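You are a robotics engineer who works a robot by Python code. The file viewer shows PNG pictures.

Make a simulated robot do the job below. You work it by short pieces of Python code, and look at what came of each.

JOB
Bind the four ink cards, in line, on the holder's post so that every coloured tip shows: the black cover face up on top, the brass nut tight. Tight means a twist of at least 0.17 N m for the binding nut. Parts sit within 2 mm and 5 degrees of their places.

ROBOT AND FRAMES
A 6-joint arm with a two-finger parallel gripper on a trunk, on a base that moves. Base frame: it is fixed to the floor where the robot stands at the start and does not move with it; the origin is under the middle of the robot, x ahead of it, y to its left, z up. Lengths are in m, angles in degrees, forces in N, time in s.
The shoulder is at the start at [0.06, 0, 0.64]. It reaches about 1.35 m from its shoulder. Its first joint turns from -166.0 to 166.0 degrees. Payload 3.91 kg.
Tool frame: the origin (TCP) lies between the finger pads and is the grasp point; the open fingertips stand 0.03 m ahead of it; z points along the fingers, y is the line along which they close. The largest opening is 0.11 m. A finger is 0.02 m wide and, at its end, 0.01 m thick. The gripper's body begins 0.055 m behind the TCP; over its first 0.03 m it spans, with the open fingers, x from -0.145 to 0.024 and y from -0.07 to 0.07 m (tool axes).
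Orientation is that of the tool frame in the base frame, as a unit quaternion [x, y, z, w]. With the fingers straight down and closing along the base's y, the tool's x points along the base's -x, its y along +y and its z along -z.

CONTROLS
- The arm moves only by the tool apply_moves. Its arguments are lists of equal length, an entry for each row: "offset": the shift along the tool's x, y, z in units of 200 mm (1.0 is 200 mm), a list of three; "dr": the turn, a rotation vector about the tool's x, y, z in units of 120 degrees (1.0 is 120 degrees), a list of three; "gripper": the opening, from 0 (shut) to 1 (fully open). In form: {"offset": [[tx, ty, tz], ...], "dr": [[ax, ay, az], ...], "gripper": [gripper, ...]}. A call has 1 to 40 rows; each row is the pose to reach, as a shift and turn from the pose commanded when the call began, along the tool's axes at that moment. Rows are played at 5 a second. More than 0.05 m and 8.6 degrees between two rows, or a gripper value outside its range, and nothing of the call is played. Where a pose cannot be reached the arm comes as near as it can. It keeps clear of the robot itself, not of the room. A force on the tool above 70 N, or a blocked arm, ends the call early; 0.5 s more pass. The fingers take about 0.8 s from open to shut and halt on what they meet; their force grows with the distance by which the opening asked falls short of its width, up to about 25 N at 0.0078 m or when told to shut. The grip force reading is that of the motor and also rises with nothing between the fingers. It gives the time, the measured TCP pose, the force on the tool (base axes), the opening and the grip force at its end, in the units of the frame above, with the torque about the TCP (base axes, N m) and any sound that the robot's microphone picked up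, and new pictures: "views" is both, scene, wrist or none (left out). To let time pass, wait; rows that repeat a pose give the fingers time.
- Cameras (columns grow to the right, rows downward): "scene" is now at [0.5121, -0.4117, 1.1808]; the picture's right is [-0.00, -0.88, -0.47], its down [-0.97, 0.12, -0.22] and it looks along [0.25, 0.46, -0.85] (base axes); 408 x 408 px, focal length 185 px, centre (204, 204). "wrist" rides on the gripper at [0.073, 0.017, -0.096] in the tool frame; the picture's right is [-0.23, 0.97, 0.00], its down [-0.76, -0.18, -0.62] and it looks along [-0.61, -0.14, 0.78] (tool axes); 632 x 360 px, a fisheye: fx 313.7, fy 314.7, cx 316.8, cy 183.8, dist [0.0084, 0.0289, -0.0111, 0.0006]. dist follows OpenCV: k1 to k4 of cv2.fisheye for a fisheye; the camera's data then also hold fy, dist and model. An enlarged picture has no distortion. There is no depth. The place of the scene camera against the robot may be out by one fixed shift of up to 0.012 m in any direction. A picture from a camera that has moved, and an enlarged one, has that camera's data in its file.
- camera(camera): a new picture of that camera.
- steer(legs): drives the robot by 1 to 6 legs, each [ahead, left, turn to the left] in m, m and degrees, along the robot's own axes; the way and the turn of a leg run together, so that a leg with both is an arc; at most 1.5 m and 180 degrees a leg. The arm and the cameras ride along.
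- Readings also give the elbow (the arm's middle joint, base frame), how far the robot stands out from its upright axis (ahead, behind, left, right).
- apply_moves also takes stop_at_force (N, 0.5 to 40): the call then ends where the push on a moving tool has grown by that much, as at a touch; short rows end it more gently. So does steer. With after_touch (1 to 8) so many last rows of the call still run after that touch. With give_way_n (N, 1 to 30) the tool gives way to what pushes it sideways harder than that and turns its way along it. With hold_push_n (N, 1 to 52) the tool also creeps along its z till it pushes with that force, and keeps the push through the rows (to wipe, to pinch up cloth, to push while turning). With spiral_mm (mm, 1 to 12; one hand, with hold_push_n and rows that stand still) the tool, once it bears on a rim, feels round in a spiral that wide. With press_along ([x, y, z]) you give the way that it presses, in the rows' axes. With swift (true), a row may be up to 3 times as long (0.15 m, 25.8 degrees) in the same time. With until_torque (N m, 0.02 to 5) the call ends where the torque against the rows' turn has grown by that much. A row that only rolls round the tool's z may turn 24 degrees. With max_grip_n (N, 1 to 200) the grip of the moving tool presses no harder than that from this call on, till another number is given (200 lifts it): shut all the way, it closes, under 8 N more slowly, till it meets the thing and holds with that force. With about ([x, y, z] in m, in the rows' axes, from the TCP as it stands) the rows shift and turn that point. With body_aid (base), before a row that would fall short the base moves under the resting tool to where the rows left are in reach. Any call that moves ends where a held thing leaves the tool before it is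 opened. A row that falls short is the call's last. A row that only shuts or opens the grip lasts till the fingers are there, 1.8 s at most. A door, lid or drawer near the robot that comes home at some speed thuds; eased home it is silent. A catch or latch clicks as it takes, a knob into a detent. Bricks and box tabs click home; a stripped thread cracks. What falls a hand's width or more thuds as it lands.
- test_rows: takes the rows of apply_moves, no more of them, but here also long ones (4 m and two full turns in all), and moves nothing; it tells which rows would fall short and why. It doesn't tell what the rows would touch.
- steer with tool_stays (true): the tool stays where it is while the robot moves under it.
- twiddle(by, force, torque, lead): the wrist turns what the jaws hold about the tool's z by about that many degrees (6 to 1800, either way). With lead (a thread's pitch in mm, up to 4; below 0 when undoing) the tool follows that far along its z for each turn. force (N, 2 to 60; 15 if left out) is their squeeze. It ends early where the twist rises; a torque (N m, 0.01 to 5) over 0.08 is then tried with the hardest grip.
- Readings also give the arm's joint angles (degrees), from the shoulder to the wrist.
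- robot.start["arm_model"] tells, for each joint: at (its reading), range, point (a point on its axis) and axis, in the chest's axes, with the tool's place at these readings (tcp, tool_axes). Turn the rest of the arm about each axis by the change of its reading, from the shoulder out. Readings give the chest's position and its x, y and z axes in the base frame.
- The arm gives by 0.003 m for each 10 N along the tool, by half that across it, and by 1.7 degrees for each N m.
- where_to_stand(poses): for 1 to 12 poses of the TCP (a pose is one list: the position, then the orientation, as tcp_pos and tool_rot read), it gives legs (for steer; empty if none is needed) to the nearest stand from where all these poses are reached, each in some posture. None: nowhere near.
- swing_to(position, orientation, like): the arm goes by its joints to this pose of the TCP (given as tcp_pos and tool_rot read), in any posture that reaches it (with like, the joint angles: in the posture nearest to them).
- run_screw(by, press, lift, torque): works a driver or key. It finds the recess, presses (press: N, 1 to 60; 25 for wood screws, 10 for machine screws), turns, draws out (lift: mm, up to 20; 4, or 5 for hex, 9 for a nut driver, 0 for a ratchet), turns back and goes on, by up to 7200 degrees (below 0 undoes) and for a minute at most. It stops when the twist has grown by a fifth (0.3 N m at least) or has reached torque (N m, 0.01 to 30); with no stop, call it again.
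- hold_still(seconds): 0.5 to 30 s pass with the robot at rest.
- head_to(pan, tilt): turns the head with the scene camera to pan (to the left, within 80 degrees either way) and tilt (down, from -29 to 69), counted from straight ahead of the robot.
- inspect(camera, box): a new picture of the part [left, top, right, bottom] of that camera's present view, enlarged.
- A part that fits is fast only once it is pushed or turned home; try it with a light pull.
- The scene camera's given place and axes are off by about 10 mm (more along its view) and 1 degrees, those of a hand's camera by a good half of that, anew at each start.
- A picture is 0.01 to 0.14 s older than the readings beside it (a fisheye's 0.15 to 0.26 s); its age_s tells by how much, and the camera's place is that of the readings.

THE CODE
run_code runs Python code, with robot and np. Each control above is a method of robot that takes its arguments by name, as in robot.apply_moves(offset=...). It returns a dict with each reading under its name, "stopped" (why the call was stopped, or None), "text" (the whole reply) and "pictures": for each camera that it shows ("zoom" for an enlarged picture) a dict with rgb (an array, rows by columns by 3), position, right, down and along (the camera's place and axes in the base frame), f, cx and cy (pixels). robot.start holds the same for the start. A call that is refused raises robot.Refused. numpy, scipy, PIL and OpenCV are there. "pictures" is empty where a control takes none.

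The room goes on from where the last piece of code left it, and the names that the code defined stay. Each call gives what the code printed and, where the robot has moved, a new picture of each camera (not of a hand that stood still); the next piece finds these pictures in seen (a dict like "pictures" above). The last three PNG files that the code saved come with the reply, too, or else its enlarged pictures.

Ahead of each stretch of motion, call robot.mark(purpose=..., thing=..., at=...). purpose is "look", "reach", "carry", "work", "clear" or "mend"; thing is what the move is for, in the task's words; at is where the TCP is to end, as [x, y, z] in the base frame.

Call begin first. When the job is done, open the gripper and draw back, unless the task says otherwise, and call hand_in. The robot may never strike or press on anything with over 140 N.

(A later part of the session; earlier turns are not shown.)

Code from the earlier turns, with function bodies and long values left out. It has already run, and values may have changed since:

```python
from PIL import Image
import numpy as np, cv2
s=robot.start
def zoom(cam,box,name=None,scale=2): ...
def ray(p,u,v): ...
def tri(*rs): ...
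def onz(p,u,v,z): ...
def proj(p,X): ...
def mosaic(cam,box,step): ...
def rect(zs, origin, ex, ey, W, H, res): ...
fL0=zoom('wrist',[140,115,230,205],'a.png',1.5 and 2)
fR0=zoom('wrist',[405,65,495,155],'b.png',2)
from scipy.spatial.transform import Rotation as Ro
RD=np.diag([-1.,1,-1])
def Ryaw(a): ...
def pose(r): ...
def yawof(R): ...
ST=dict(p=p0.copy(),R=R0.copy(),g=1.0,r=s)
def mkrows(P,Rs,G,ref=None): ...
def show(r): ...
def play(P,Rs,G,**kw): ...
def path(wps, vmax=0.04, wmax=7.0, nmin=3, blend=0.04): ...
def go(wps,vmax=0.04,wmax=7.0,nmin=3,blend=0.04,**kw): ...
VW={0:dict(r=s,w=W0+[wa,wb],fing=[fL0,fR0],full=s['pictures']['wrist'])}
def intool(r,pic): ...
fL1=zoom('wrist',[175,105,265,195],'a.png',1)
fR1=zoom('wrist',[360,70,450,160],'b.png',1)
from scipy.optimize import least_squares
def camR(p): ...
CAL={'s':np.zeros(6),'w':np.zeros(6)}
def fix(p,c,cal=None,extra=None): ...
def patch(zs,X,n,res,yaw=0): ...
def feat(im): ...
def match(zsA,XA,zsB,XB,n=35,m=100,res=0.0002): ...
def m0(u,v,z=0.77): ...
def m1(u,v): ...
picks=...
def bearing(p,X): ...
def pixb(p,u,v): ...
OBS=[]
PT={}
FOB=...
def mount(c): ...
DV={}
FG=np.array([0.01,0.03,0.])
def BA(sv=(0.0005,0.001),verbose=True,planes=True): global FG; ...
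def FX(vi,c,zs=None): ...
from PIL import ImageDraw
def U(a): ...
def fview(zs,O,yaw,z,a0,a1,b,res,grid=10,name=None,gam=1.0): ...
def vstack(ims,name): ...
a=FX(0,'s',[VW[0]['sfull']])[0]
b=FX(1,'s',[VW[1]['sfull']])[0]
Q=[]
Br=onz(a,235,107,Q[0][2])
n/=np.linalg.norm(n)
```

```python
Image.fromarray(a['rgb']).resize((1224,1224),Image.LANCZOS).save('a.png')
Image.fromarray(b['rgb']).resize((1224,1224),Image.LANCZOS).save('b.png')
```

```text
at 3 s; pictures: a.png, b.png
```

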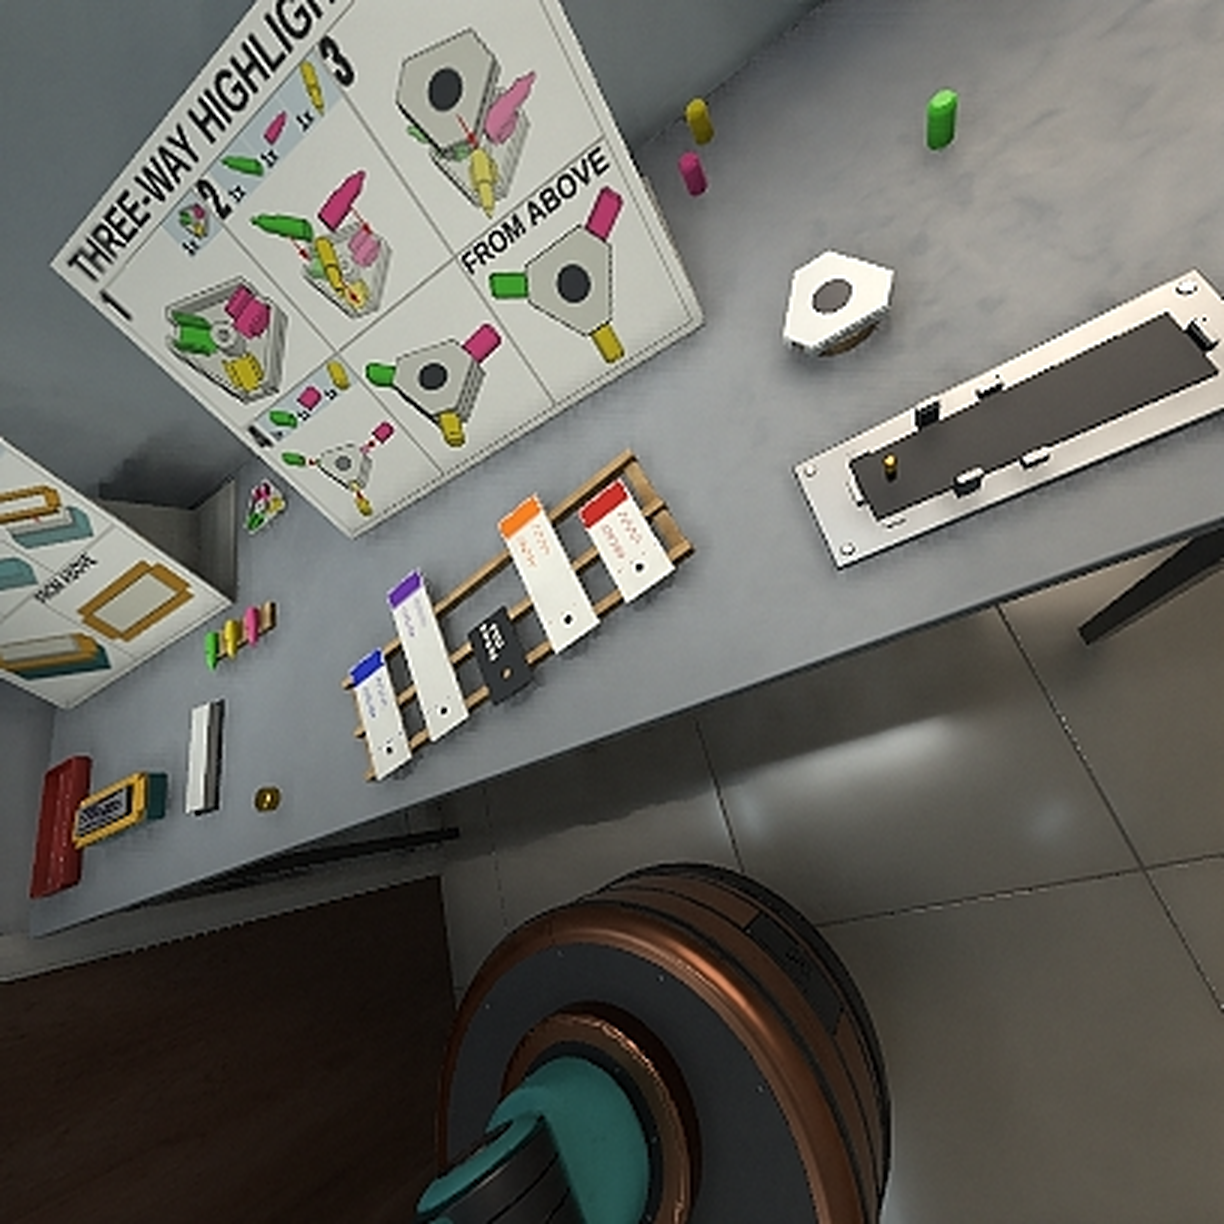

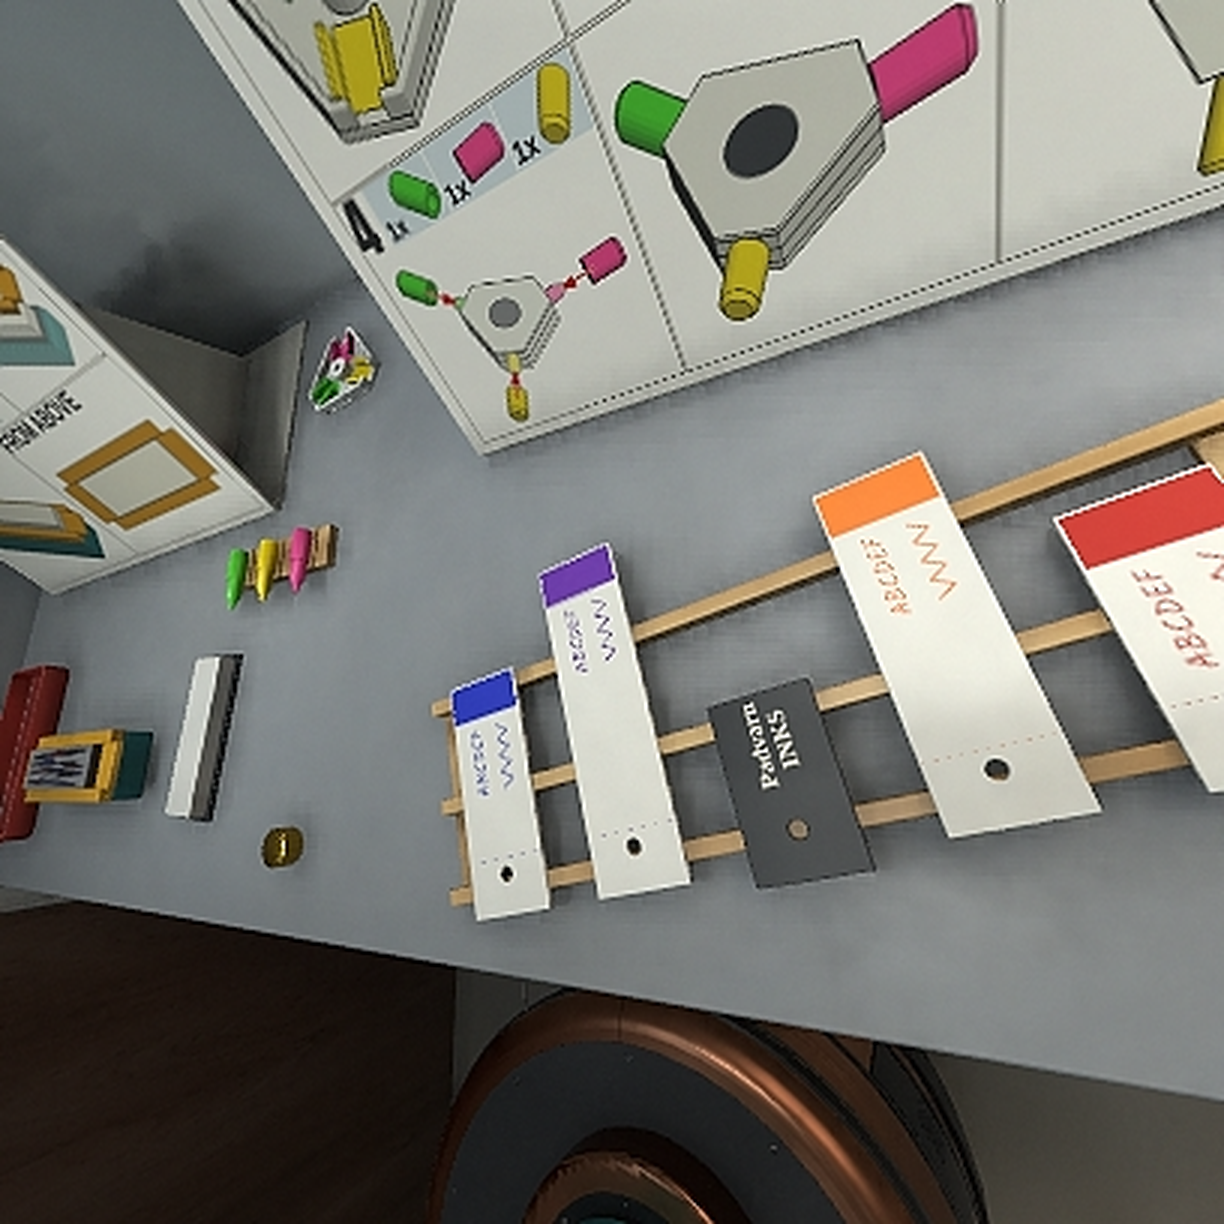

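```python
Q=[]
for ua,ub in(((353,538),(483,455)),((432,376),(761,141)),((343,463),(505,313)),((553,404),(998,261)),((337,353),(569,38))):
    X,e=tri(ray(a,*np.array(ua)/3),ray(b,*np.array(ub)/3));print(X,e);Q.append(X)
Q=np.array(Q);Br=onz(a,705/3,324/3,Q[0][2]);print(Br)
n=np.linalg.svd(Q-Q.mean(0))[2][2];n*=np.sign(n[2]);print(n)
for k in 'pobrk':
    p=PT[k+'H']+0.0125*U(28.65)+[0,0,0.025]
    print(k,[round(float(n@(p+Ryaw(28.65)@np.array([-0.145,y,z])-Q[0])),3) for y,z in((-0.07,-0.055),(0,-0.03),(0.07,-0.03))])
PN,PQ=n.copy(),Q[0].copy()
```

```text
[0.7261 0.1158 0.8088] [np.float64(0.00031786089723963973), np.float64(0.00031786089723959983)]
[ 0.8202 -0.059   0.8776] [np.float64(0.00023143057283156105), np.float64(0.00023143057283170096)]
[0.7767 0.0688 0.863 ] [np.float64(1.3619082921754667e-05), np.float64(1.3619082921730356e-05)]
[ 0.8041 -0.1431  0.8154] [np.float64(0.0003037856013762732), np.float64(0.0003037856013760675)]
[0.8322 0.0032 0.9257] [np.float64(9.271962586661396e-05), np.float64(9.271962586676116e-05)]
[ 0.8371 -0.2816  0.8088]
[-0.8208 -0.2307  0.5226]
p [0.091, 0.091, 0.105]
o [0.064, 0.064, 0.078]
b [0.104, 0.105, 0.118]
r [0.05, 0.051, 0.064]
k [0.082, 0.083, 0.096]
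at 3 s; pictures: none, as the robot has not moved
```

```python
YC=28.65
g=PT['pH']+0.012*U(YC)
robot.mark(purpose='reach',thing='purple ink card',at=[float(g[0]),float(g[1]),0.840])
r=go([([g[0],g[1],0.92],YC,0.53),([g[0],g[1],0.868],YC,0.53)],views='both')
def snap(vi,wbox=None,sbox=None,step=80):
    rr=ST['r'];d=dict(r=rr)
    if wbox: d['w']=mosaic('wrist',wbox,step)
    if sbox: d['s']=mosaic('scene',sbox,110)
    VW[vi]=d
    print(*intool(rr,d['w'][0]))
snap(2,[100,30,560,250],[0,100,408,408])
vstack([fview(FX(2,'w'),PT['pH'],YC,0.8153,-0.04,0.11,0.1,0.00015)],'a.png')
```

```text
t 5.7 stopped None tcp [ 0.5496 -0.0383  0.8694] yaw 28.49 z [-0.0005  0.0019 -1.    ] cmd [ 0.5498 -0.0374  0.868 ] 28.65 
  F [-0.6, -0.2, 0.7] T [-0.02, 0.02, -0.02] w 0.0578 ff 0.0 q [4.5, -8.1, 0.0, 119.5, 0.0, 68.5, -33.1]
[ 0.0709  0.0151 -0.0972] [-0.2258  0.9742  0.0013] [-0.763  -0.1759 -0.622 ] [-0.6056 -0.1415  0.783 ]
at 6 s; pictures: scene, wrist, a.png
```

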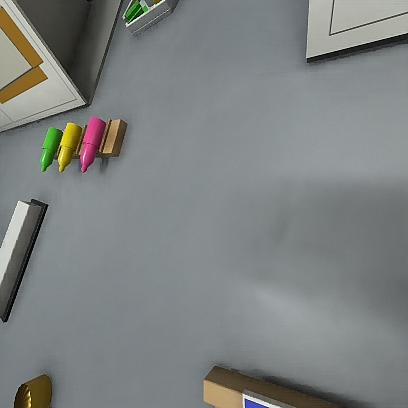

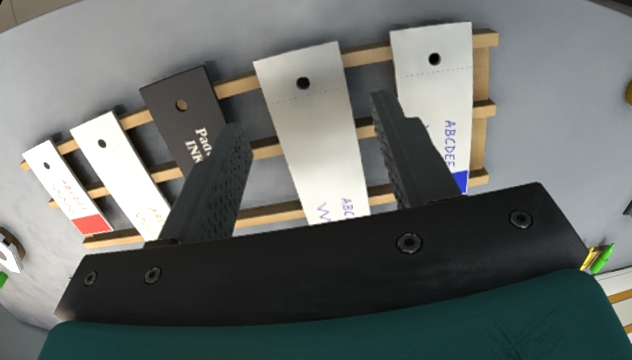

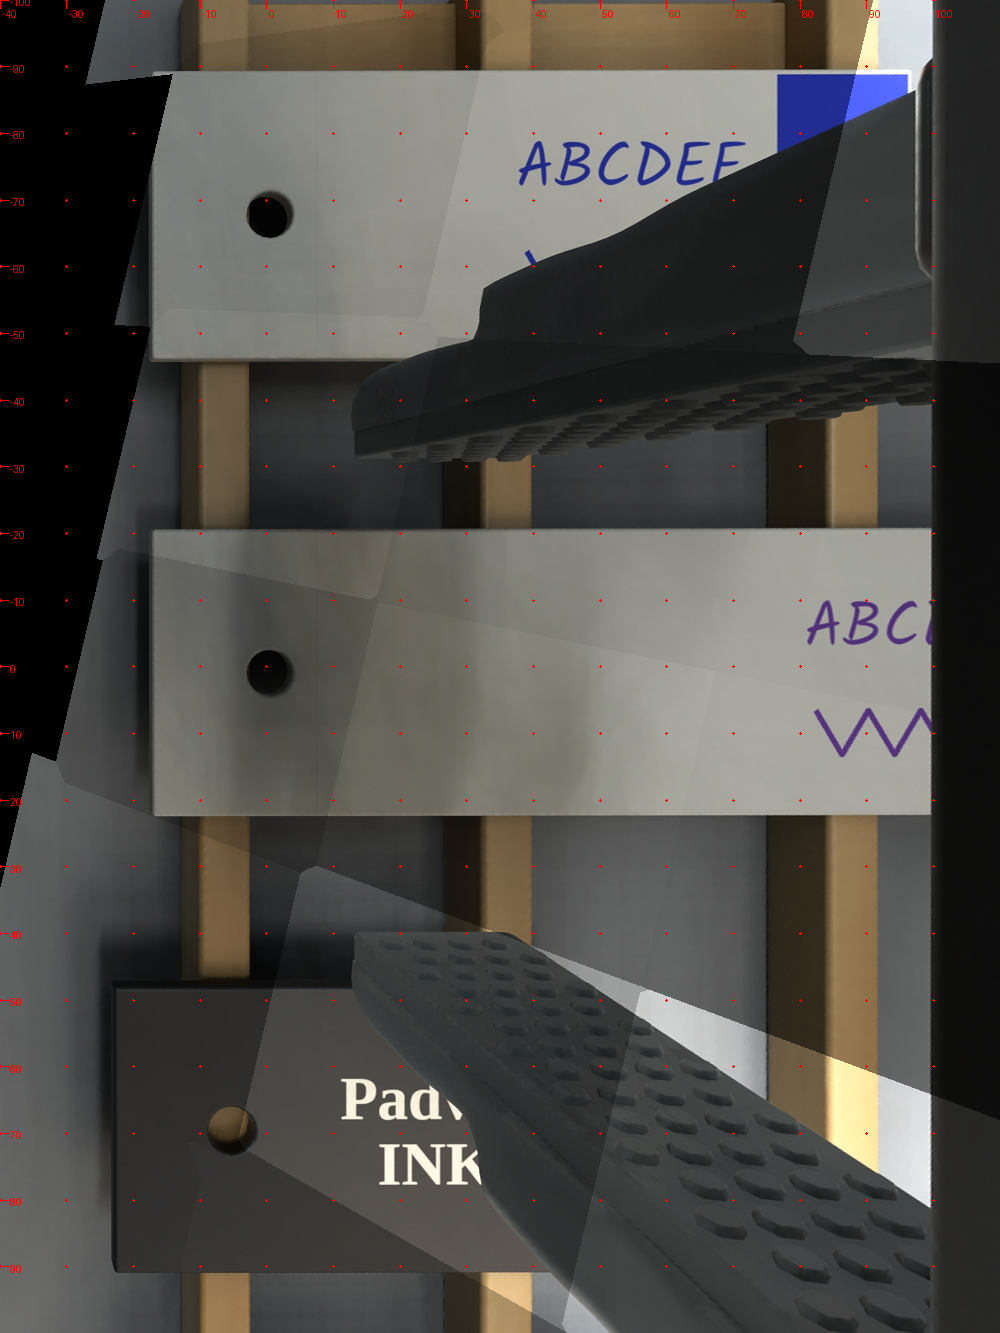

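```python
def fpt(O,yaw,z,a0,b,res,u,v): return np.array([O[0],O[1],z])+(a0+u*res)*U(yaw)+(v*res-b)*U(yaw-90)
def addobs(vi,c,name,X,sig=0.001,cam=None):
    global OBS
    OBS=[o for o in OBS if o[:3]!=(vi,c,name)]
    OBS.append((vi,c,name,bearing(cam or FX(vi,c)[0],X),sig));PT.setdefault(name,np.array(X))
O=PT['pH'].copy()
for k,uv in dict(pH=(270,672),bH=(270,214),kH=(232,1130),pA=(808,641),pZ=(817,711),pM=(153,530),pN=(153,815),bL=(911,71)).items(): addobs(2,'w',k,fpt(O,YC,0.8153,-0.04,0.1,0.00015,*uv),0.0008)
for k,uv in dict(pH=(401.5,397),pA=(1221,351),pZ=(1234,456),pM=(223,181),pN=(223,617)).items(): addobs(1,'s',k,fpt(O,YC,0.8153,-0.04,0.04,0.0001,*uv),0.0005)
for k,uv in dict(pH=(403,398),pA=(1224,350),pZ=(1236,456),pM=(223,180),pN=(223,617)).items(): addobs(1,'w',k,fpt(O,YC,0.8153,-0.04,0.04,0.0001,*uv),0.0005)
c2=FX(2,'w')[0]
for uv,sx,sy in(((355,457),1,1),((356,932),1,-1),((512,932),-1,-1)):
    FOB.append((bearing(c2,fpt(O,YC,0.8153,-0.04,0.1,0.00015,*uv)),sx,sy,0.0578))
BA()
def truetool(vi):
    q=FX(vi,'w')[0];M=fix(mount('w'),'w');R=camR(q)@camR(M).T
    return q['position']-R@M['position'],R
for v in VW:
    p,R=truetool(v);print(v,p,VW[v]['r']['tcp_pos'],yawof(R),R[:,2])
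```

```text
cost 12.743157072850181 
s [-0.0094  0.0063  0.0168 -0.0118  0.0046 -0.0077] [0.0013 0.001  0.0021 0.0022 0.0017 0.0029] 
w [ 0.0058  0.0051  0.0034  0.0025 -0.0024  0.0008] [0.0003 0.0013 0.0021 0.0025 0.0018 0.0018] 
fg [0.0098 0.0298 0.0008]
dv 0 [-0.0003  0.      0.0002  0.0001  0.0001  0.0004]
dv 1 [ 0.0007 -0.0002 -0.0007 -0.0002 -0.0001 -0.0003]
dv 2 [-0.0003  0.0002  0.0005 -0.     -0.     -0.    ]
(0, 's') {'bH': 0.4, 'pH': 0.2, 'kH': 0.3, 'oH': 0.4, 'rH': 0.1, 'bL': 0.9, 'bR': 0.7, 'pL': 0.2, 'pR': 0.5, 'oL': 0.3, 'oR': 0.4, 'rL': 0.3, 'rR': 0.3, 'kL': 0.3, 'kR': 0.4, 'post': 0.2, 's1': 0.3, 's2': 0.3, 's3': 0.3, 'c1': 0.3, 'c2': 0.4, 'c3': 0.1, 'c4': 0.1, 'P1': 0.2, 'P2': 0.2, 'P3': 0.1}
(0, 'w') {'bH': 0.1, 'pH': 0.3, 'kH': 0.3, 'bL': 0.5, 'bR': 0.3, 'pL': 0.3, 'pR': 0.3, 'kL': 0.4, 'kR': 0.4, 'post': 0.2, 's1': 0.5, 's2': 0.4, 's4': 0.1, 'c1': 0.4, 'c2': 0.6, 'c3': 0.1, 'c4': 0.6, 'P1': 0.3, 'P2': 0.3, 'P4': 0.1}
(1, 's') {'bH': 0.1, 'kH': 0.2, 'oH': 0.2, 'bL': 0.5, 'bR': 0.1, 'pL': 0.3, 'pR': 0.2, 'oL': 0.2, 'oR': 0.2, 'rL': 0.4, 'rR': 0.5, 'kL': 0.3, 'kR': 0.3, 'pH': 0.3, 'pA': 0.3, 'pZ': 0.1, 'pM': 0.2, 'pN': 0.3}
(1, 'w') {'bH': 0.4, 'oH': 0.1, 'rH': 0.1, 'bL': 0.7, 'bR': 0.2, 'pL': 0.4, 'rL': 0.7, 'rR': 1.0, 's3': 0.4, 's4': 0.1, 'c3': 0.2, 'c4': 0.4, 'P1': 0.0, 'P3': 0.2, 'P4': 0.1, 'pH': 0.3, 'pA': 0.6, 'pZ': 0.2, 'pM': 0.7, 'pN': 0.1}
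(2, 'w') {'pH': 0.3, 'bH': 0.2, 'kH': 0.2, 'pA': 0.3, 'pZ': 0.2, 'pM': 0.4, 'pN': 0.3, 'bL': 0.2}
f [0.1503 0.2524 0.1741 0.3194 0.2451 0.154  0.2704 0.1778 0.5173 0.431 ]
P1 [ 0.698  -0.3421  0.8062] [0.0015 0.0007 0.0028]
P2 [ 0.6234 -0.3644  0.8056] [0.0015 0.0007 0.0032]
P3 [ 0.7623 -0.5567  0.8061] [0.0024 0.0015 0.0033]
P4 [ 0.6869 -0.578   0.8075] [0.002  0.0012 0.0029]
bH [0.5071 0.0178 0.813 ] [0.001  0.0007 0.0025]
bL [0.5826 0.0833 0.8128] [0.0011 0.0009 0.0025]
bR [0.6032 0.0454 0.8128] [0.0011 0.0009 0.0026]
c1 [ 0.6888 -0.3777  0.8134] [0.002  0.0007 0.0035]
c2 [ 0.6498 -0.3898  0.81  ] [0.0017 0.0007 0.0033]
c3 [ 0.7386 -0.5396  0.8106] [0.0019 0.001  0.0029]
c4 [ 0.6973 -0.5515  0.8109] [0.0018 0.001  0.0029]
kH [ 0.5689 -0.1079  0.8127] [0.001  0.0005 0.0025]
kL [ 0.6056 -0.0637  0.813 ] [0.0011 0.0007 0.0026]
kR [ 0.6261 -0.1025  0.8131] [0.0011 0.0006 0.0026]
oH [ 0.6075 -0.1669  0.8131] [0.0011 0.0005 0.0025]
oL [ 0.7022 -0.0909  0.8129] [0.0012 0.0008 0.0026]
oR [ 0.7229 -0.129   0.8127] [0.0013 0.0007 0.0026]
pA [ 0.6104 -0.0003  0.8128] [0.0011 0.0007 0.0025]
pH [ 0.5405 -0.0435  0.813 ] [0.001  0.0005 0.0025]
pL [0.6546 0.0428 0.8128] [0.0012 0.001  0.0026]
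pM [ 0.5144 -0.0329  0.813 ] [0.0009 0.0006 0.0025]
pN [ 0.5352 -0.0712  0.8129] [0.001  0.0005 0.0025]
pR [0.6756 0.0043 0.8127] [0.0012 0.0009 0.0026]
pZ [ 0.6166 -0.009   0.8129] [0.0011 0.0007 0.0025]
post [ 0.6751 -0.4002  0.8338] [0.0018 0.0007 0.0033]
rH [ 0.6412 -0.2282  0.8128] [0.0012 0.0006 0.0026]
rL [ 0.6968 -0.1736  0.8133] [0.0012 0.0007 0.0026]
rR [ 0.7175 -0.2117  0.813 ] [0.0013 0.0007 0.0026]
s1 [ 0.6931 -0.3529  0.8075] [0.002  0.0008 0.0036]
s2 [ 0.6341 -0.3706  0.8066] [0.0016 0.0007 0.0033]
s3 [ 0.7516 -0.5504  0.8087] [0.0023 0.0014 0.0032]
s4 [ 0.6923 -0.5681  0.8083] [0.002  0.0012 0.0029]
0 [ 0.3735 -0.4623  1.145 ] [0.3736, -0.461, 1.1452] -0.043975911047649044 [-0.0001  0.001  -1.    ]
1 [ 0.4899 -0.2401  1.0205] [0.4902, -0.2409, 1.0213] 13.9869940225632 [ 0.0011 -0.0004 -1.    ]
2 [ 0.5497 -0.0378  0.8703] [0.5496, -0.0383, 0.8694] 28.44471274302572 [-0.0012  0.0011 -1.    ]
at 6 s; pictures: none, as the robot has not moved
```

```python
YC=28.3
pt,Rt=truetool(2)
OFF=ST['p']-pt;YOFF=yawof(ST['R'])-yawof(Rt)
g=PT['pH']+0.012*U(YC);g[2]=0.8376
robot.mark(purpose='reach',thing='purple ink card',at=g.round(4).tolist())
r=go([(g+OFF,YC+YOFF,0.53)],vmax=0.008,stop_at_force=6)
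if not r['stopped']:
    r=play([ST['p']],[ST['R']],[0.0],max_grip_n=12)
print(r['text'])
snap(3,[190,60,440,220])
fview(FX(3,'w'),PT['pH'],YC,0.8129,-0.03,0.07,0.06,0.0001,name='a.png')
print(truetool(3)[0])
```

```text
t 7.8 stopped None tcp [ 0.55   -0.0364  0.8373] yaw 28.49 z [-0.0005  0.0019 -1.    ] cmd [ 0.5511 -0.0374  0.8353] 28.51 
  F [-0.2, 0.6, 1.1] T [-0.03, -0.03, -0.02] w 0.0578 ff 0.1 q [4.4, -7.0, 0.0, 122.1, 0.1, 64.8, -32.9]
t 9.3 stopped None tcp [ 0.5496 -0.0366  0.8371] yaw 28.49 z [-0.0024  0.0014 -1.    ] cmd [ 0.5511 -0.0374  0.8353] 28.51 
  F [0.1, -0.7, 0.5] T [0.0, -0.02, -0.01] w 0.0435 ff 11.7 q [4.4, -7.0, 0.0, 122.1, 0.1, 64.9, -33.0]
time: 9.3
tcp_pos: [0.5496, -0.0366, 0.8371]
tool_rot: [-0.246, 0.969, 0.001, -0.001]
contact_force: [0.1, -0.7, 0.5]
mean force: [-0.11, 0.04, 0.4]
ft_torque: [0.0, -0.02, -0.01]
gripper_width: 0.0435
finger_force: 11.7
joint angles: [4.4, -7.0, 0.0, 122.1, 0.1, 64.9, -33.0]
elbow: [0.0333, 0.0037, 1.2346]
joints allow a turn about the tool's z of: [200.0, -140.0]
robot x, y, heading: [-0.0058, -0.0001, 0.3]
stands out: [0.677, 0.305, 0.305, 0.305]
chest position: [0.0609, 0.0001, 0.6401]
chest axes: [[1.0, 0.0, -0.0023], [0.0, 1.0, 0.0001], [0.0023, -0.0001, 1.0]]
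head pan, tilt: [28.2, -14.6]
[ 0.0731  0.0143 -0.0961] [-0.2276  0.9737 -0.0011] [-0.7628 -0.179  -0.6214] [-0.6052 -0.1406  0.7835]
[ 0.5487 -0.0376  0.8365]
at 9 s; pictures: scene, wrist, a.png
```

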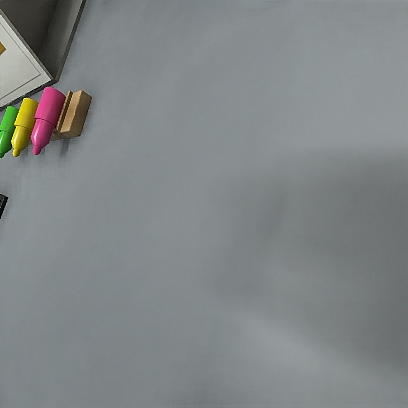

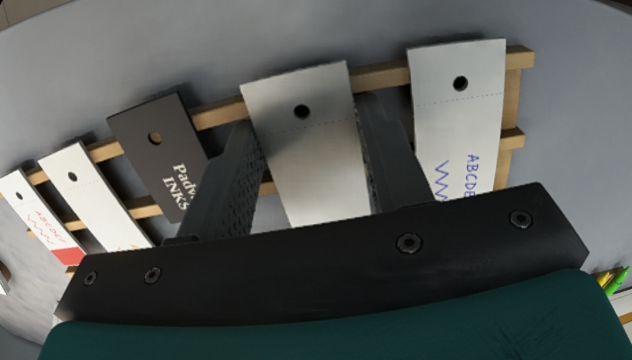

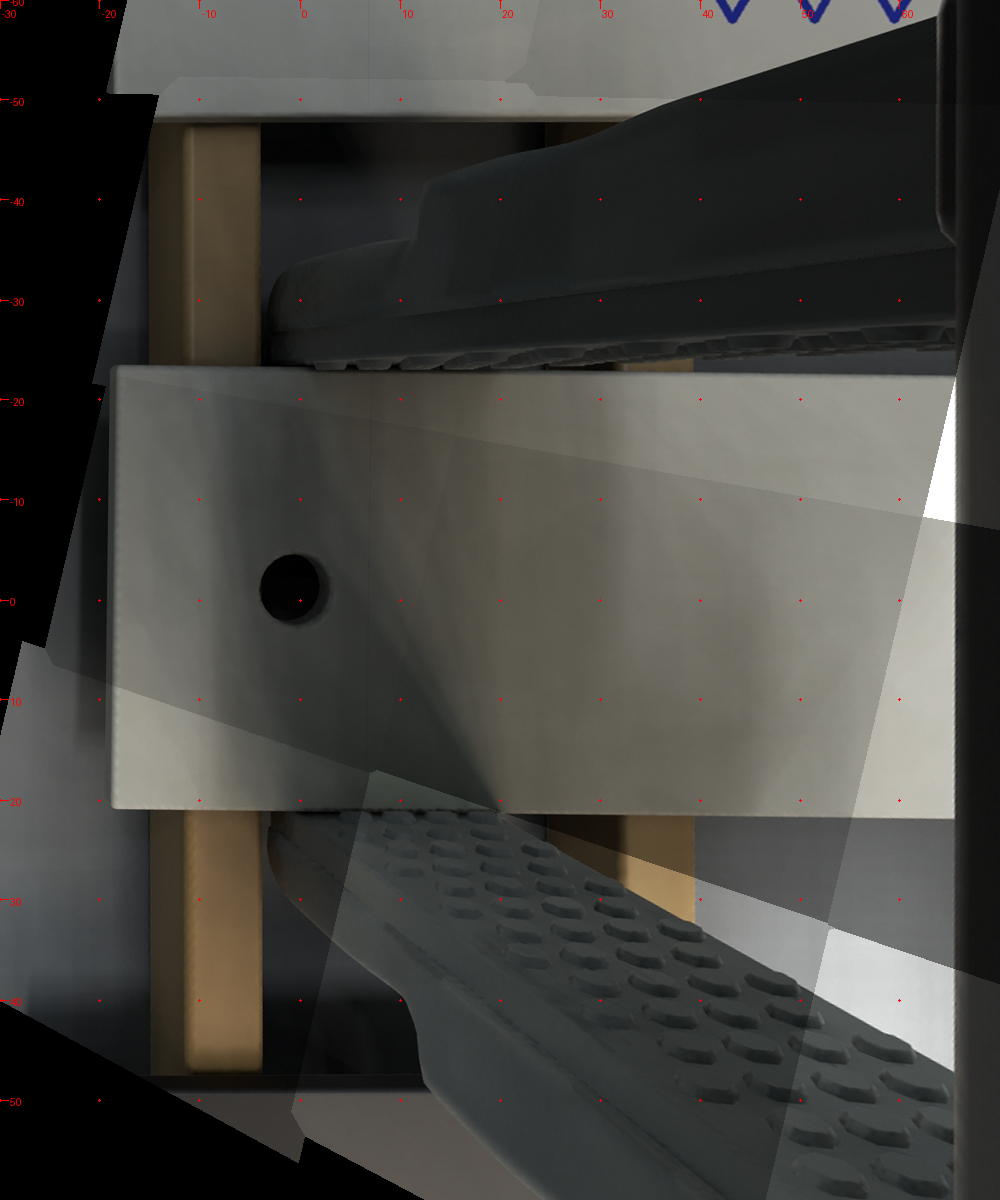

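```python
YH=-73.2
hp=PT['post']+0.0105*U(YH)
robot.mark(purpose='carry',thing='purple ink card',at=[float(hp[0]),float(hp[1]),0.84])
c=ST['p'].copy()
P_,R_,G_=path([([c[0],c[1],0.91],yawof(ST['R']),0),([hp[0],hp[1],0.925],YH,0)],vmax=0.03,wmax=7,blend=0.04)
print(len(P_),min(PN@(p+R@np.array(v)-PQ) for p,R in zip(P_,R_) for v in([-0.145,-0.07,-0.055],[-0.145,0.07,-0.03],[-0.135,0.022,0.03],[-0.135,-0.022,0.03])))
r=play(P_,R_,G_,views='both')
snap(4,[150,20,480,230])
print(truetool(4)[0],yawof(truetool(4)[1]))
fview(FX(4,'w'),PT['post'],YH,0.8103,-0.06,0.08,0.05,0.0001,name='a.png')
```

```text
20 0.06423284879987579
t 13.7 stopped stopped in row 18: the held thing left the tool; the commanded pose is now the measured one tcp [ 0.6685 -0.386   0.9264] yaw -66.74 z [ 0.  0. -1.] cmd [ 0.6685 -0.386   0.9264] -66.74 
  F [-0.5, 0.2, 0.6] T [0.02, -0.06, -0.03] w 0.0227 ff 0.0 q [32.5, 12.4, 0.0, 90.2, 0.0, 77.2, 34.3]
[ 0.0717  0.0178 -0.0974] [-0.2278  0.9736  0.0017] [-0.7627 -0.1774 -0.6218] [-0.6052 -0.1431  0.7831]
[ 0.6705 -0.3852  0.927 ] -66.84491514803966
at 14 s; pictures: scene, wrist, a.png
```

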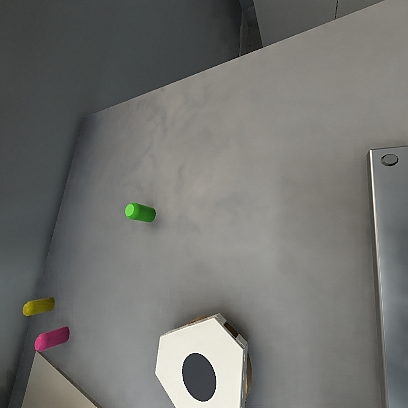

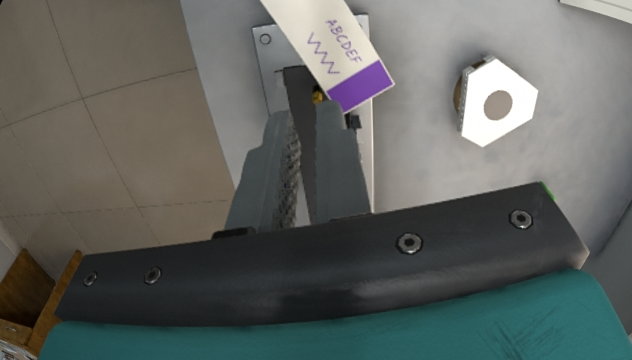

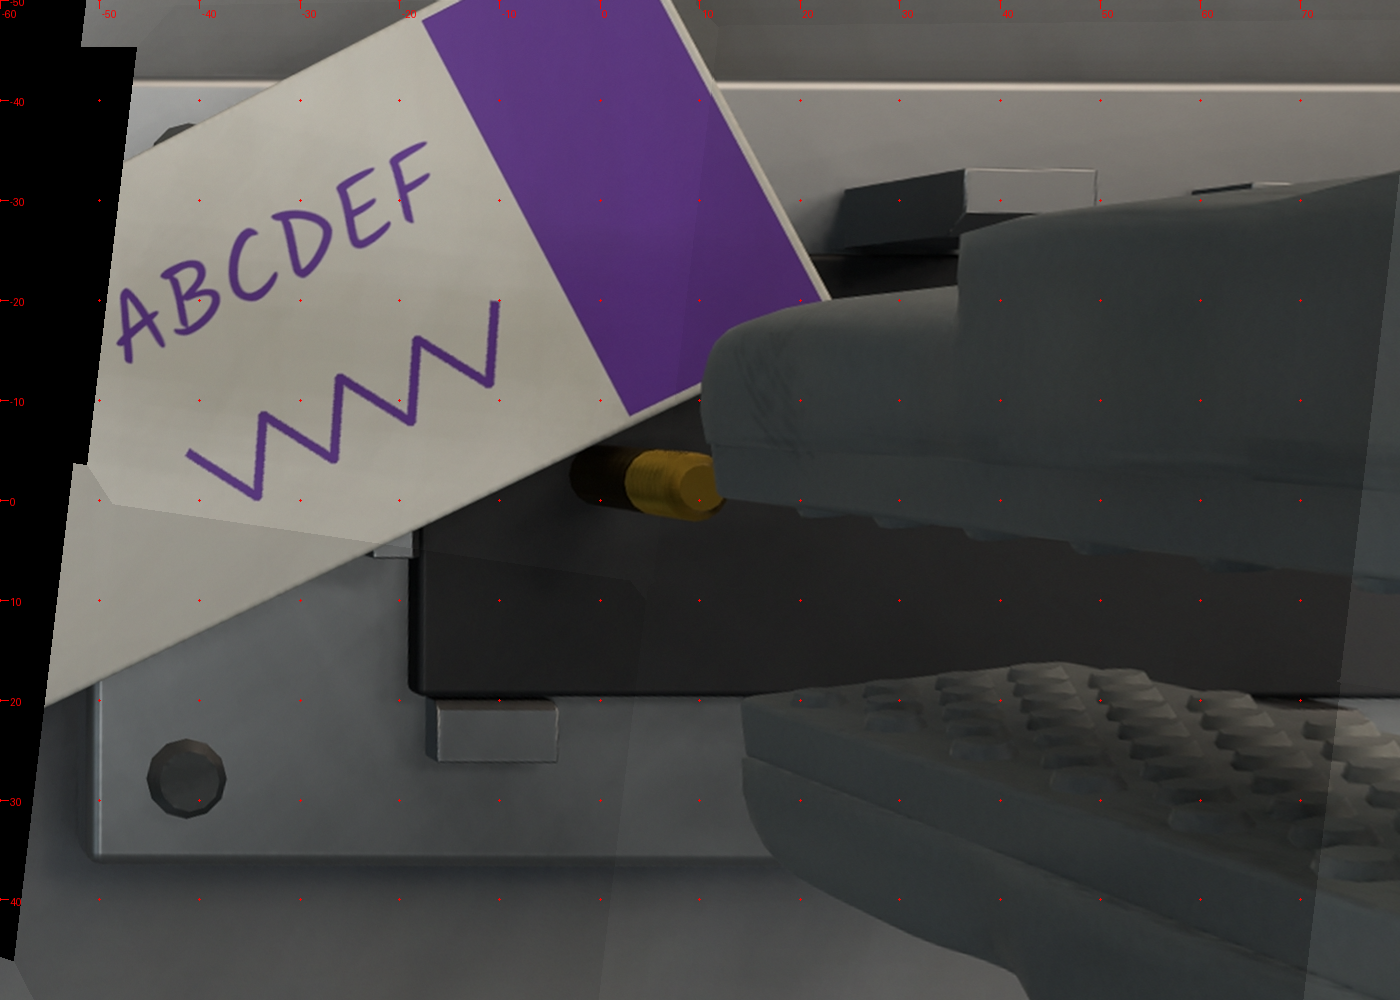

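```python
print(r['text'])
f=robot.camera(camera='wrist')['pictures']['wrist'];VW[4]['full']=f
Image.fromarray(f['rgb']).resize((1580,900),Image.LANCZOS).save('a.png')
VW[4]['w']+=mosaic('wrist',[200,0,400,60],64)+mosaic('wrist',[540,0,632,60],64)
fview(FX(4,'w'),PT['post'],YH,0.8103,-0.11,0.05,0.07,0.00012,name='b.png')
Image.fromarray(r['pictures']['wrist']['rgb']).save('c.png')
```

```text
time: 13.7
tcp_pos: [0.6685, -0.386, 0.9264]
tool_rot: [0.55, 0.835, 0.0, 0.0]
contact_force: [-0.5, 0.2, 0.6]
ft_torque: [0.02, -0.06, -0.03]
gripper_width: 0.0227
finger_force: 0.0
joint angles: [32.5, 12.4, 0.0, 90.2, 0.0, 77.2, 34.3]
elbow: [0.2032, -0.0909, 1.2086]
joints allow a turn about the tool's z of: [130.0, -200.0]
robot x, y, heading: [-0.0058, -0.0001, 0.3]
stands out: [0.784, 0.305, 0.305, 0.52]
chest position: [0.0623, -0.002, 0.6392]
chest axes: [[1.0, -0.0001, -0.0034], [0.0001, 1.0, 0.0016], [0.0034, -0.0016, 1.0]]
head pan, tilt: [28.2, -14.6]
heard: thud
stopped in row 18: the held thing left the tool; the commanded pose is now the measured one
at 14 s; pictures: a.png, b.png, c.png
```

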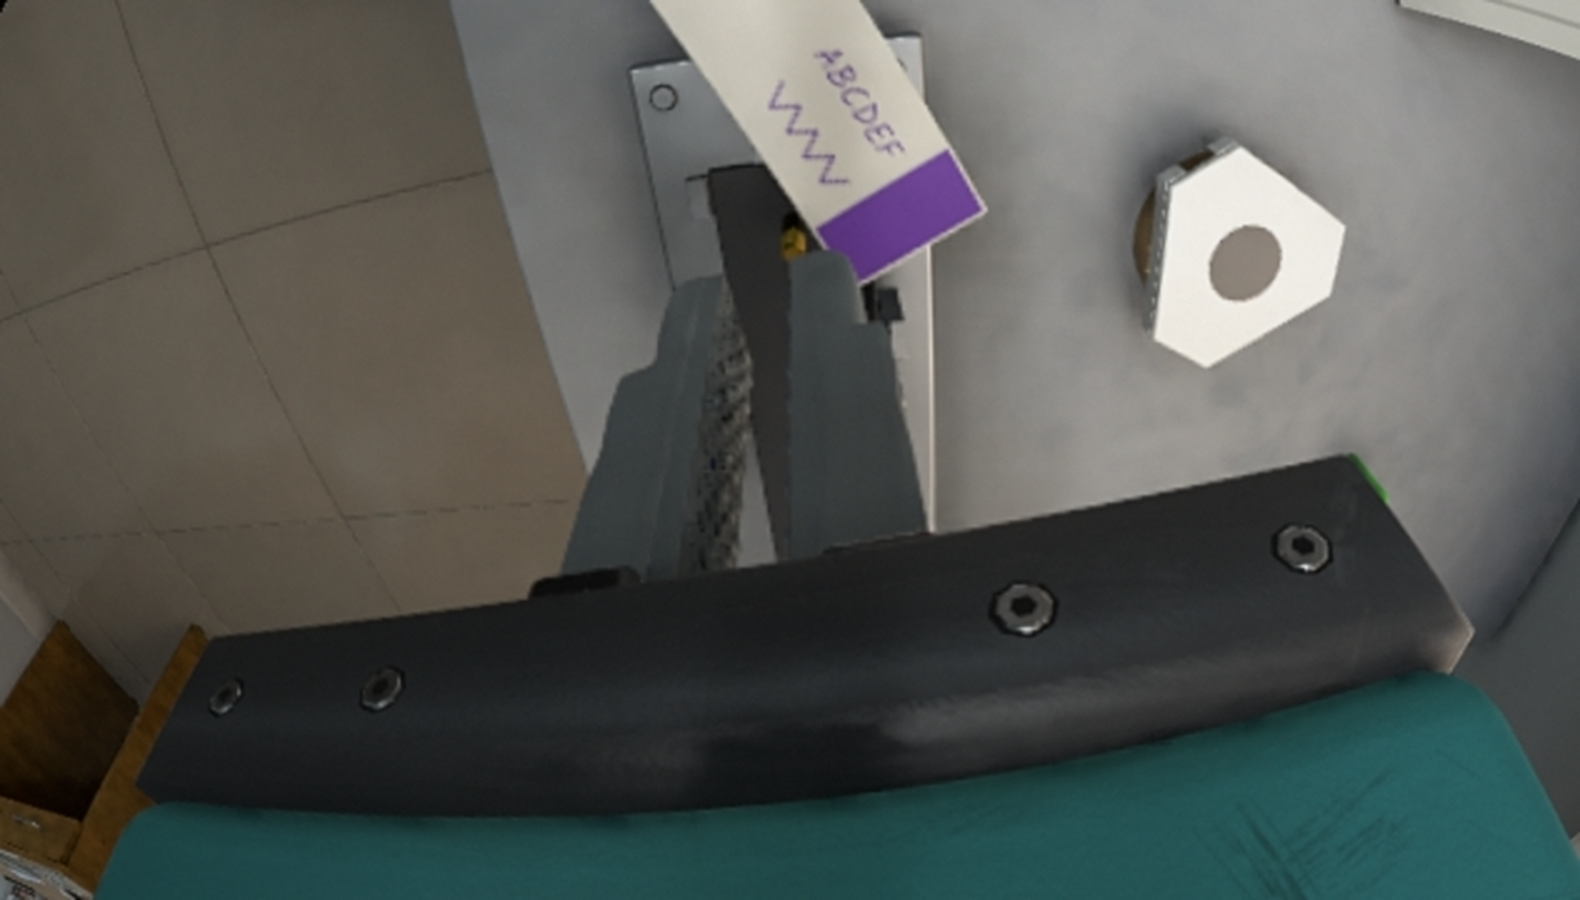

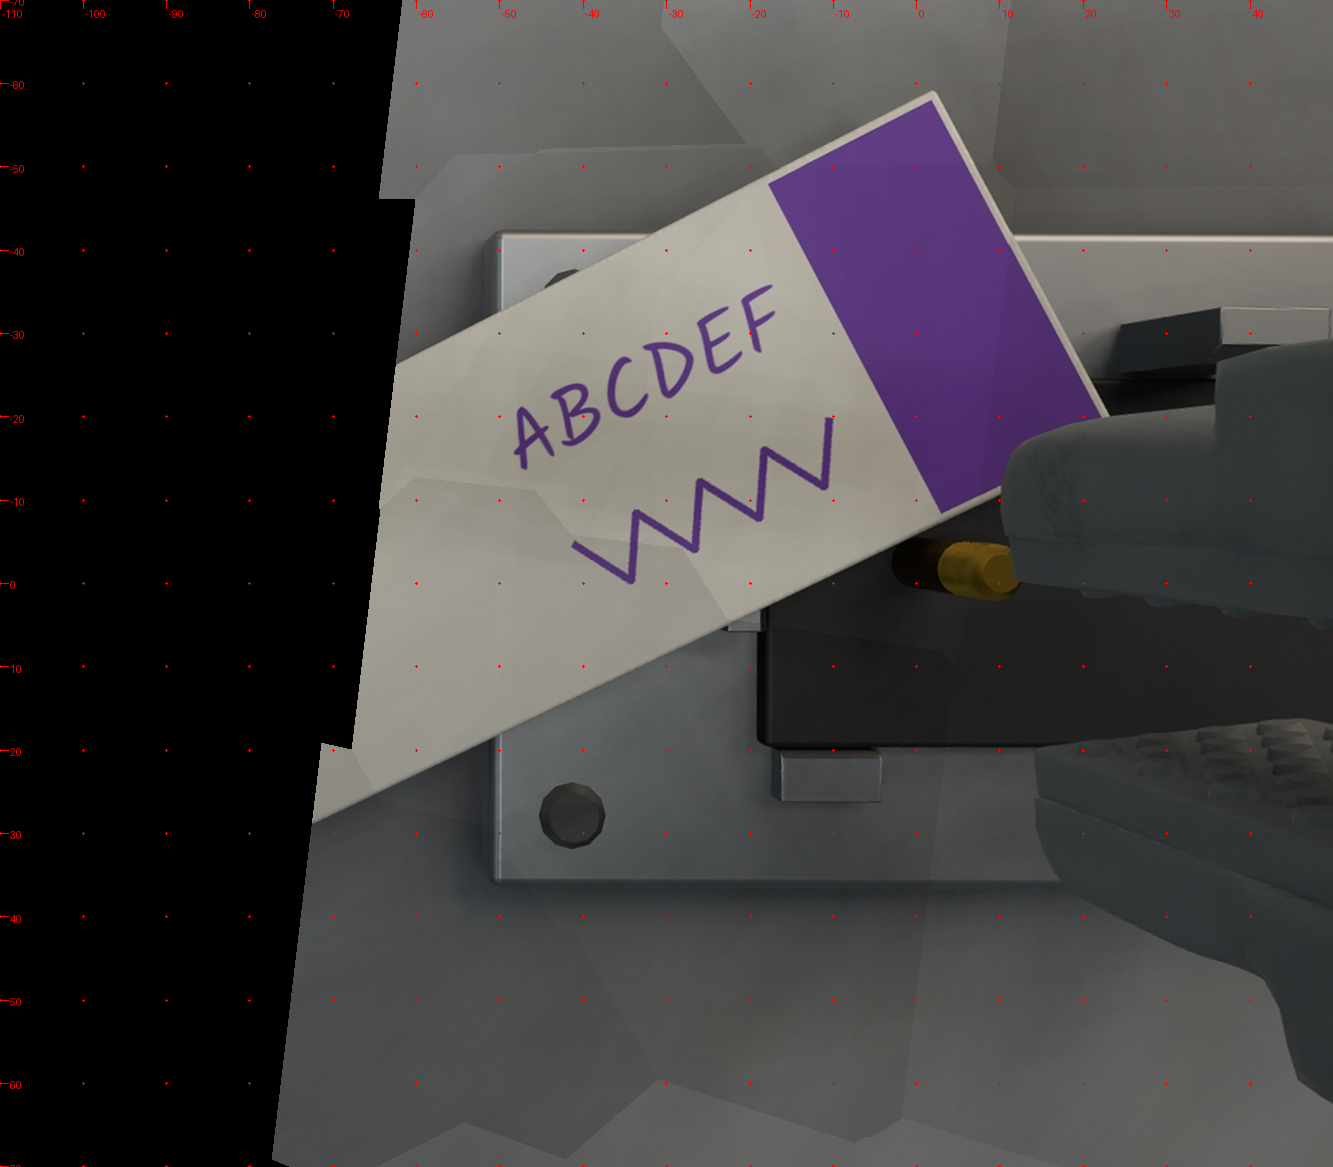

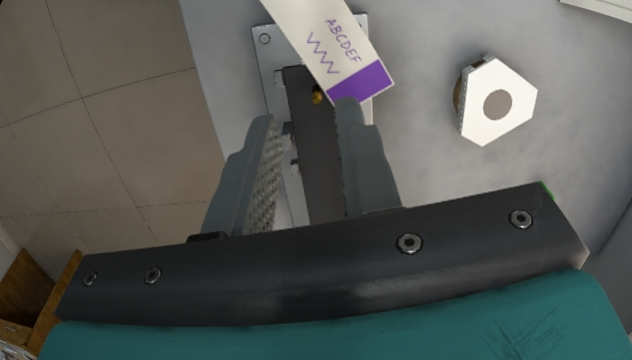

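```python
O=PT['post'].copy();c4=FX(4,'w')[0]
def f4(u,v): return fpt(O,YH,0.8103,-0.11,0.07,0.00012,u,v)
cardobs={k:bearing(c4,f4(*uv)) for k,uv in dict(A=(524,466),Z0=(574,544),Z1=(631,580),Z7=(824,487),Z8=(829,419),B1=(768,184),B2=(942,513),B3=(931,100)).items()}
edgeL=[bearing(c4,f4(*uv)) for uv in((397,365),(650,234))];edgeR=[bearing(c4,f4(*uv)) for uv in((314,823),(730,623))]
for k,uv in dict(post=(1001,574),s2=(574,817),P1=(499,233),P2=(497,881),c2=(766,745)).items(): addobs(4,'w',k,f4(*uv),0.001,c4)
BA(sv=(0.0008,0.0015),verbose=False)
for k in('post','s1','s2','P1','P2','c1','c2','c3','c4','pH'):print(k,PT[k])
fview(FX(1,'s'),PT['pH'],28.3,PT['pH'][2],0.07,0.15,0.03,0.00007,name='a.png')
```

```text
cost 13.733781557676526 
s [-0.009   0.0057  0.0172 -0.0103  0.0038 -0.0106] [0.0012 0.001  0.002  0.0025 0.0021 0.0027] 
w [ 0.0052  0.0051  0.0045  0.0002 -0.0006 -0.0003] [0.0003 0.0012 0.0019 0.0025 0.0021 0.002 ] 
fg [0.0097 0.0297 0.0005]
dv 0 [-0.0003 -0.0001  0.0002  0.0002 -0.      0.0001]
dv 1 [ 0.001  -0.0001 -0.0007  0.      0.0001 -0.0001]
dv 2 [-0.0002  0.0004  0.0007 -0.0003 -0.0001  0.0001]
dv 4 [-0.0004 -0.0002 -0.0002 -0.0001  0.0002  0.0002]
post [ 0.6768 -0.4003  0.8339]
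s1 [ 0.6952 -0.3528  0.807 ]
s2 [ 0.6356 -0.3709  0.807 ]
P1 [ 0.7011 -0.3419  0.8044]
P2 [ 0.6252 -0.3646  0.8053]
c1 [ 0.6908 -0.3777  0.813 ]
c2 [ 0.6511 -0.3897  0.8104]
c3 [ 0.7417 -0.54    0.8094]
c4 [ 0.7001 -0.5519  0.8097]
pH [ 0.5417 -0.0433  0.8123]
at 14 s; pictures: a.png
```

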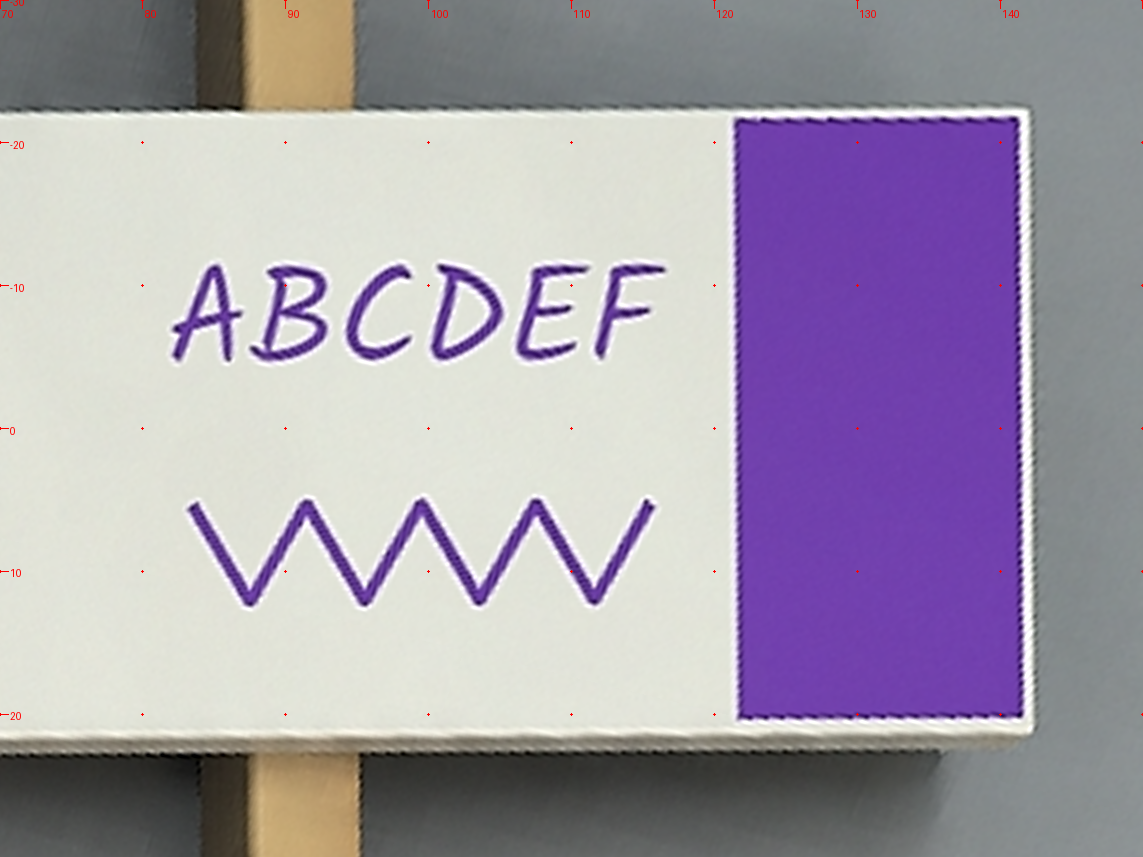

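```python
CM={k:np.array([v[0],-v[1],0])/1000 for k,v in dict(A=(82.4,-4.55),Z0=(83.5,5.95),Z1=(87.5,12.6),Z7=(111.65,12.6),Z8=(115.5,5.7),B1=(121.4,-21.05),B2=(121.5,20.9),B3=(141.3,-21.05),H=(0,0),M=(-17.8,-21.85),N=(-17.8,21.85)).items()}
def cardpose(cam,obs,eL,eR,x0,model=CM,hw=0.02185):
    Rc=camR(cam)
    def res(x):
        R=Ro.from_euler('ZYX',x[3:],degrees=True).as_matrix();o=[]
        for k,b in obs.items(): o+=list((bearing(cam,x[:3]+R@model[k])-b)/0.0005)
        for es,y in((eL,hw),(eR,-hw)):
            nrm=np.cross(x[:3]+R@[0,y,0]-cam['position'],R[:,0]);nrm/=np.linalg.norm(nrm)
            for b in es:o.append(nrm@(Rc@b)/0.0005)
        return np.array(o)
    o=least_squares(res,x0,x_scale=[.001]*3+[1]*3)
    print('card',o.x,'cost %.1f'%o.cost,'sd',np.sqrt(np.diag(np.linalg.inv(o.jac.T@o.jac))))
    return o.x[:3],Ro.from_euler('ZYX',o.x[3:],degrees=True).as_matrix()
ch,cR=cardpose(FX(4,'w')[0],cardobs,edgeL,edgeR,[0.617,-0.3,0.803,-46,-8,0])
def hc(X): d=X-PT['post']; return np.array([d@U(YH)*1000,d@U(YH-90)*1000,X[2]*1000]).round(1)
for a_ in(-18,40,50,60,70,80,142):
    print(a_,hc(ch+cR@[a_/1000,0.022,0]),hc(ch+cR@[a_/1000,-0.022,0]))
for k in('s1','s2','P1','P2','c2','c3','c4','rH'):print(k,hc(PT[k]))
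```

```text
card [  0.614   -0.2953   0.8071 -46.208   -6.8818  -3.0455] cost 8.8 sd [0.0001 0.0002 0.0012 0.0981 0.5899 0.7574]
-18 [-144.5   18.3  803.8] [-124.8   57.6  806.1]
40 [-93.2  -7.8 810.8] [-73.5  31.4 813.1]
50 [-84.4 -12.4 812. ] [-64.7  26.9 814.3]
60 [-75.5 -16.9 813.2] [-55.8  22.4 815.5]
70 [-66.7 -21.4 814.4] [-47.   17.9 816.7]
80 [-57.8 -25.9 815.6] [-38.1  13.4 817.9]
142 [ -3.  -53.8 823. ] [ 16.7 -14.5 825.3]
s1 [-40.2 -31.3 807. ]
s2 [-40.1  30.9 807. ]
P1 [-48.9 -40.1 804.4]
P2 [-49.2  39.1 805.3]
c2 [-17.6  21.6 810.4]
c3 [152.5 -21.7 809.4]
c4 [151.9  21.6 809.7]
rH [-174.8  -17.4  812.2]
at 14 s; pictures: none, as the robot has not moved
```

```python
def path2(wps,vmax=0.04,wmax=7.0,nmin=3,blend=0.04):
    # wps: (pos,R,grip)
    Rb=ST['R'];Q=np.array([np.r_[ST['p'],0,0,0,ST['g']]]+[np.r_[np.array(p,float),Ro.from_matrix(R@Rb.T).as_rotvec(degrees=True),g] for p,R,g in wps])
    def d(a,b): return max(np.linalg.norm(a[:3]-b[:3])/vmax,np.linalg.norm(a[3:6]-b[3:6])/wmax,1e-6)
    pts=[Q[0]]
    for i in range(1,len(Q)-1):
        la=np.linalg.norm(Q[i,:3]-Q[i-1,:3]);lb=np.linalg.norm(Q[i,:3]-Q[i+1,:3])
        a=Q[i]+(Q[i-1]-Q[i])*min(0.5,blend/max(la,1e-6)); b=Q[i]+(Q[i+1]-Q[i])*min(0.5,blend/max(lb,1e-6))
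        for t in np.linspace(0,1,12): pts.append((1-t)**2*a+2*t*(1-t)*Q[i]+t*t*b)
    pts.append(Q[-1]);pts=np.array(pts)
    L=np.r_[0,np.cumsum([d(pts[i],pts[i+1]) for i in range(len(pts)-1)])]
    n=nmin
    while True:
        v=np.array([min(1,(k+0.7)/3,(n-k-0.3)/3) for k in range(n)])
        if v.sum()>=L[-1]: break
        n+=1
    ss=np.cumsum(v)/v.sum()*L[-1]
    X=np.array([np.interp(ss,L,pts[:,k]) for k in range(7)]).T
    return [x[:3] for x in X],[Ro.from_rotvec(x[3:6],degrees=True).as_matrix()@Rb for x in X],[x[6] for x in X]
def go2(wps,vmax=0.04,wmax=7.0,nmin=3,blend=0.04,**kw):
    r=play(*path2(wps,vmax,wmax,nmin,blend),**kw)
    for l in r['text'].split('\n'):
        if l.startswith(('heard','mean')): print(l)
    return r
ST['g']=0.0227/0.11
cR1=Ro.from_euler('ZYX',[-46.2,-7.3,-2],degrees=True).as_matrix()
gp=ch+cR@[0.050,0,0]+cR1@[0,0,0.024]
robot.mark(purpose='mend',thing='purple ink card',at=gp.round(4).tolist())
pre=gp+cR1@[0,0,0.04]
r=go2([(pre,cR1@RD,0.51)],vmax=0.025,views='wrist')
snap(5,[170,0,460,220])
fview(FX(5,'w'),ch,-46.2,0.812,-0.03,0.15,0.05,0.00012,name='a.png')
```

```text
t 16.1 stopped None tcp [ 0.6438 -0.3254  0.8762] yaw -46.53 z [ 0.0593 -0.1147 -0.9916] cmd [ 0.6443 -0.3237  0.8766] -46.20 
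  F [0.2, -0.1, -0.1] T [0.0, 0.0, 0.01] w 0.0562 ff 0.1 q [27.8, 6.5, 0.0, 103.3, -4.6, 64.1, 20.5]
[ 0.0705  0.0177 -0.0971] [-0.2254  0.9743 -0.0004] [-0.7627 -0.1766 -0.6222] [-0.6063 -0.1401  0.7829]
at 16 s; pictures: scene, wrist, a.png
```

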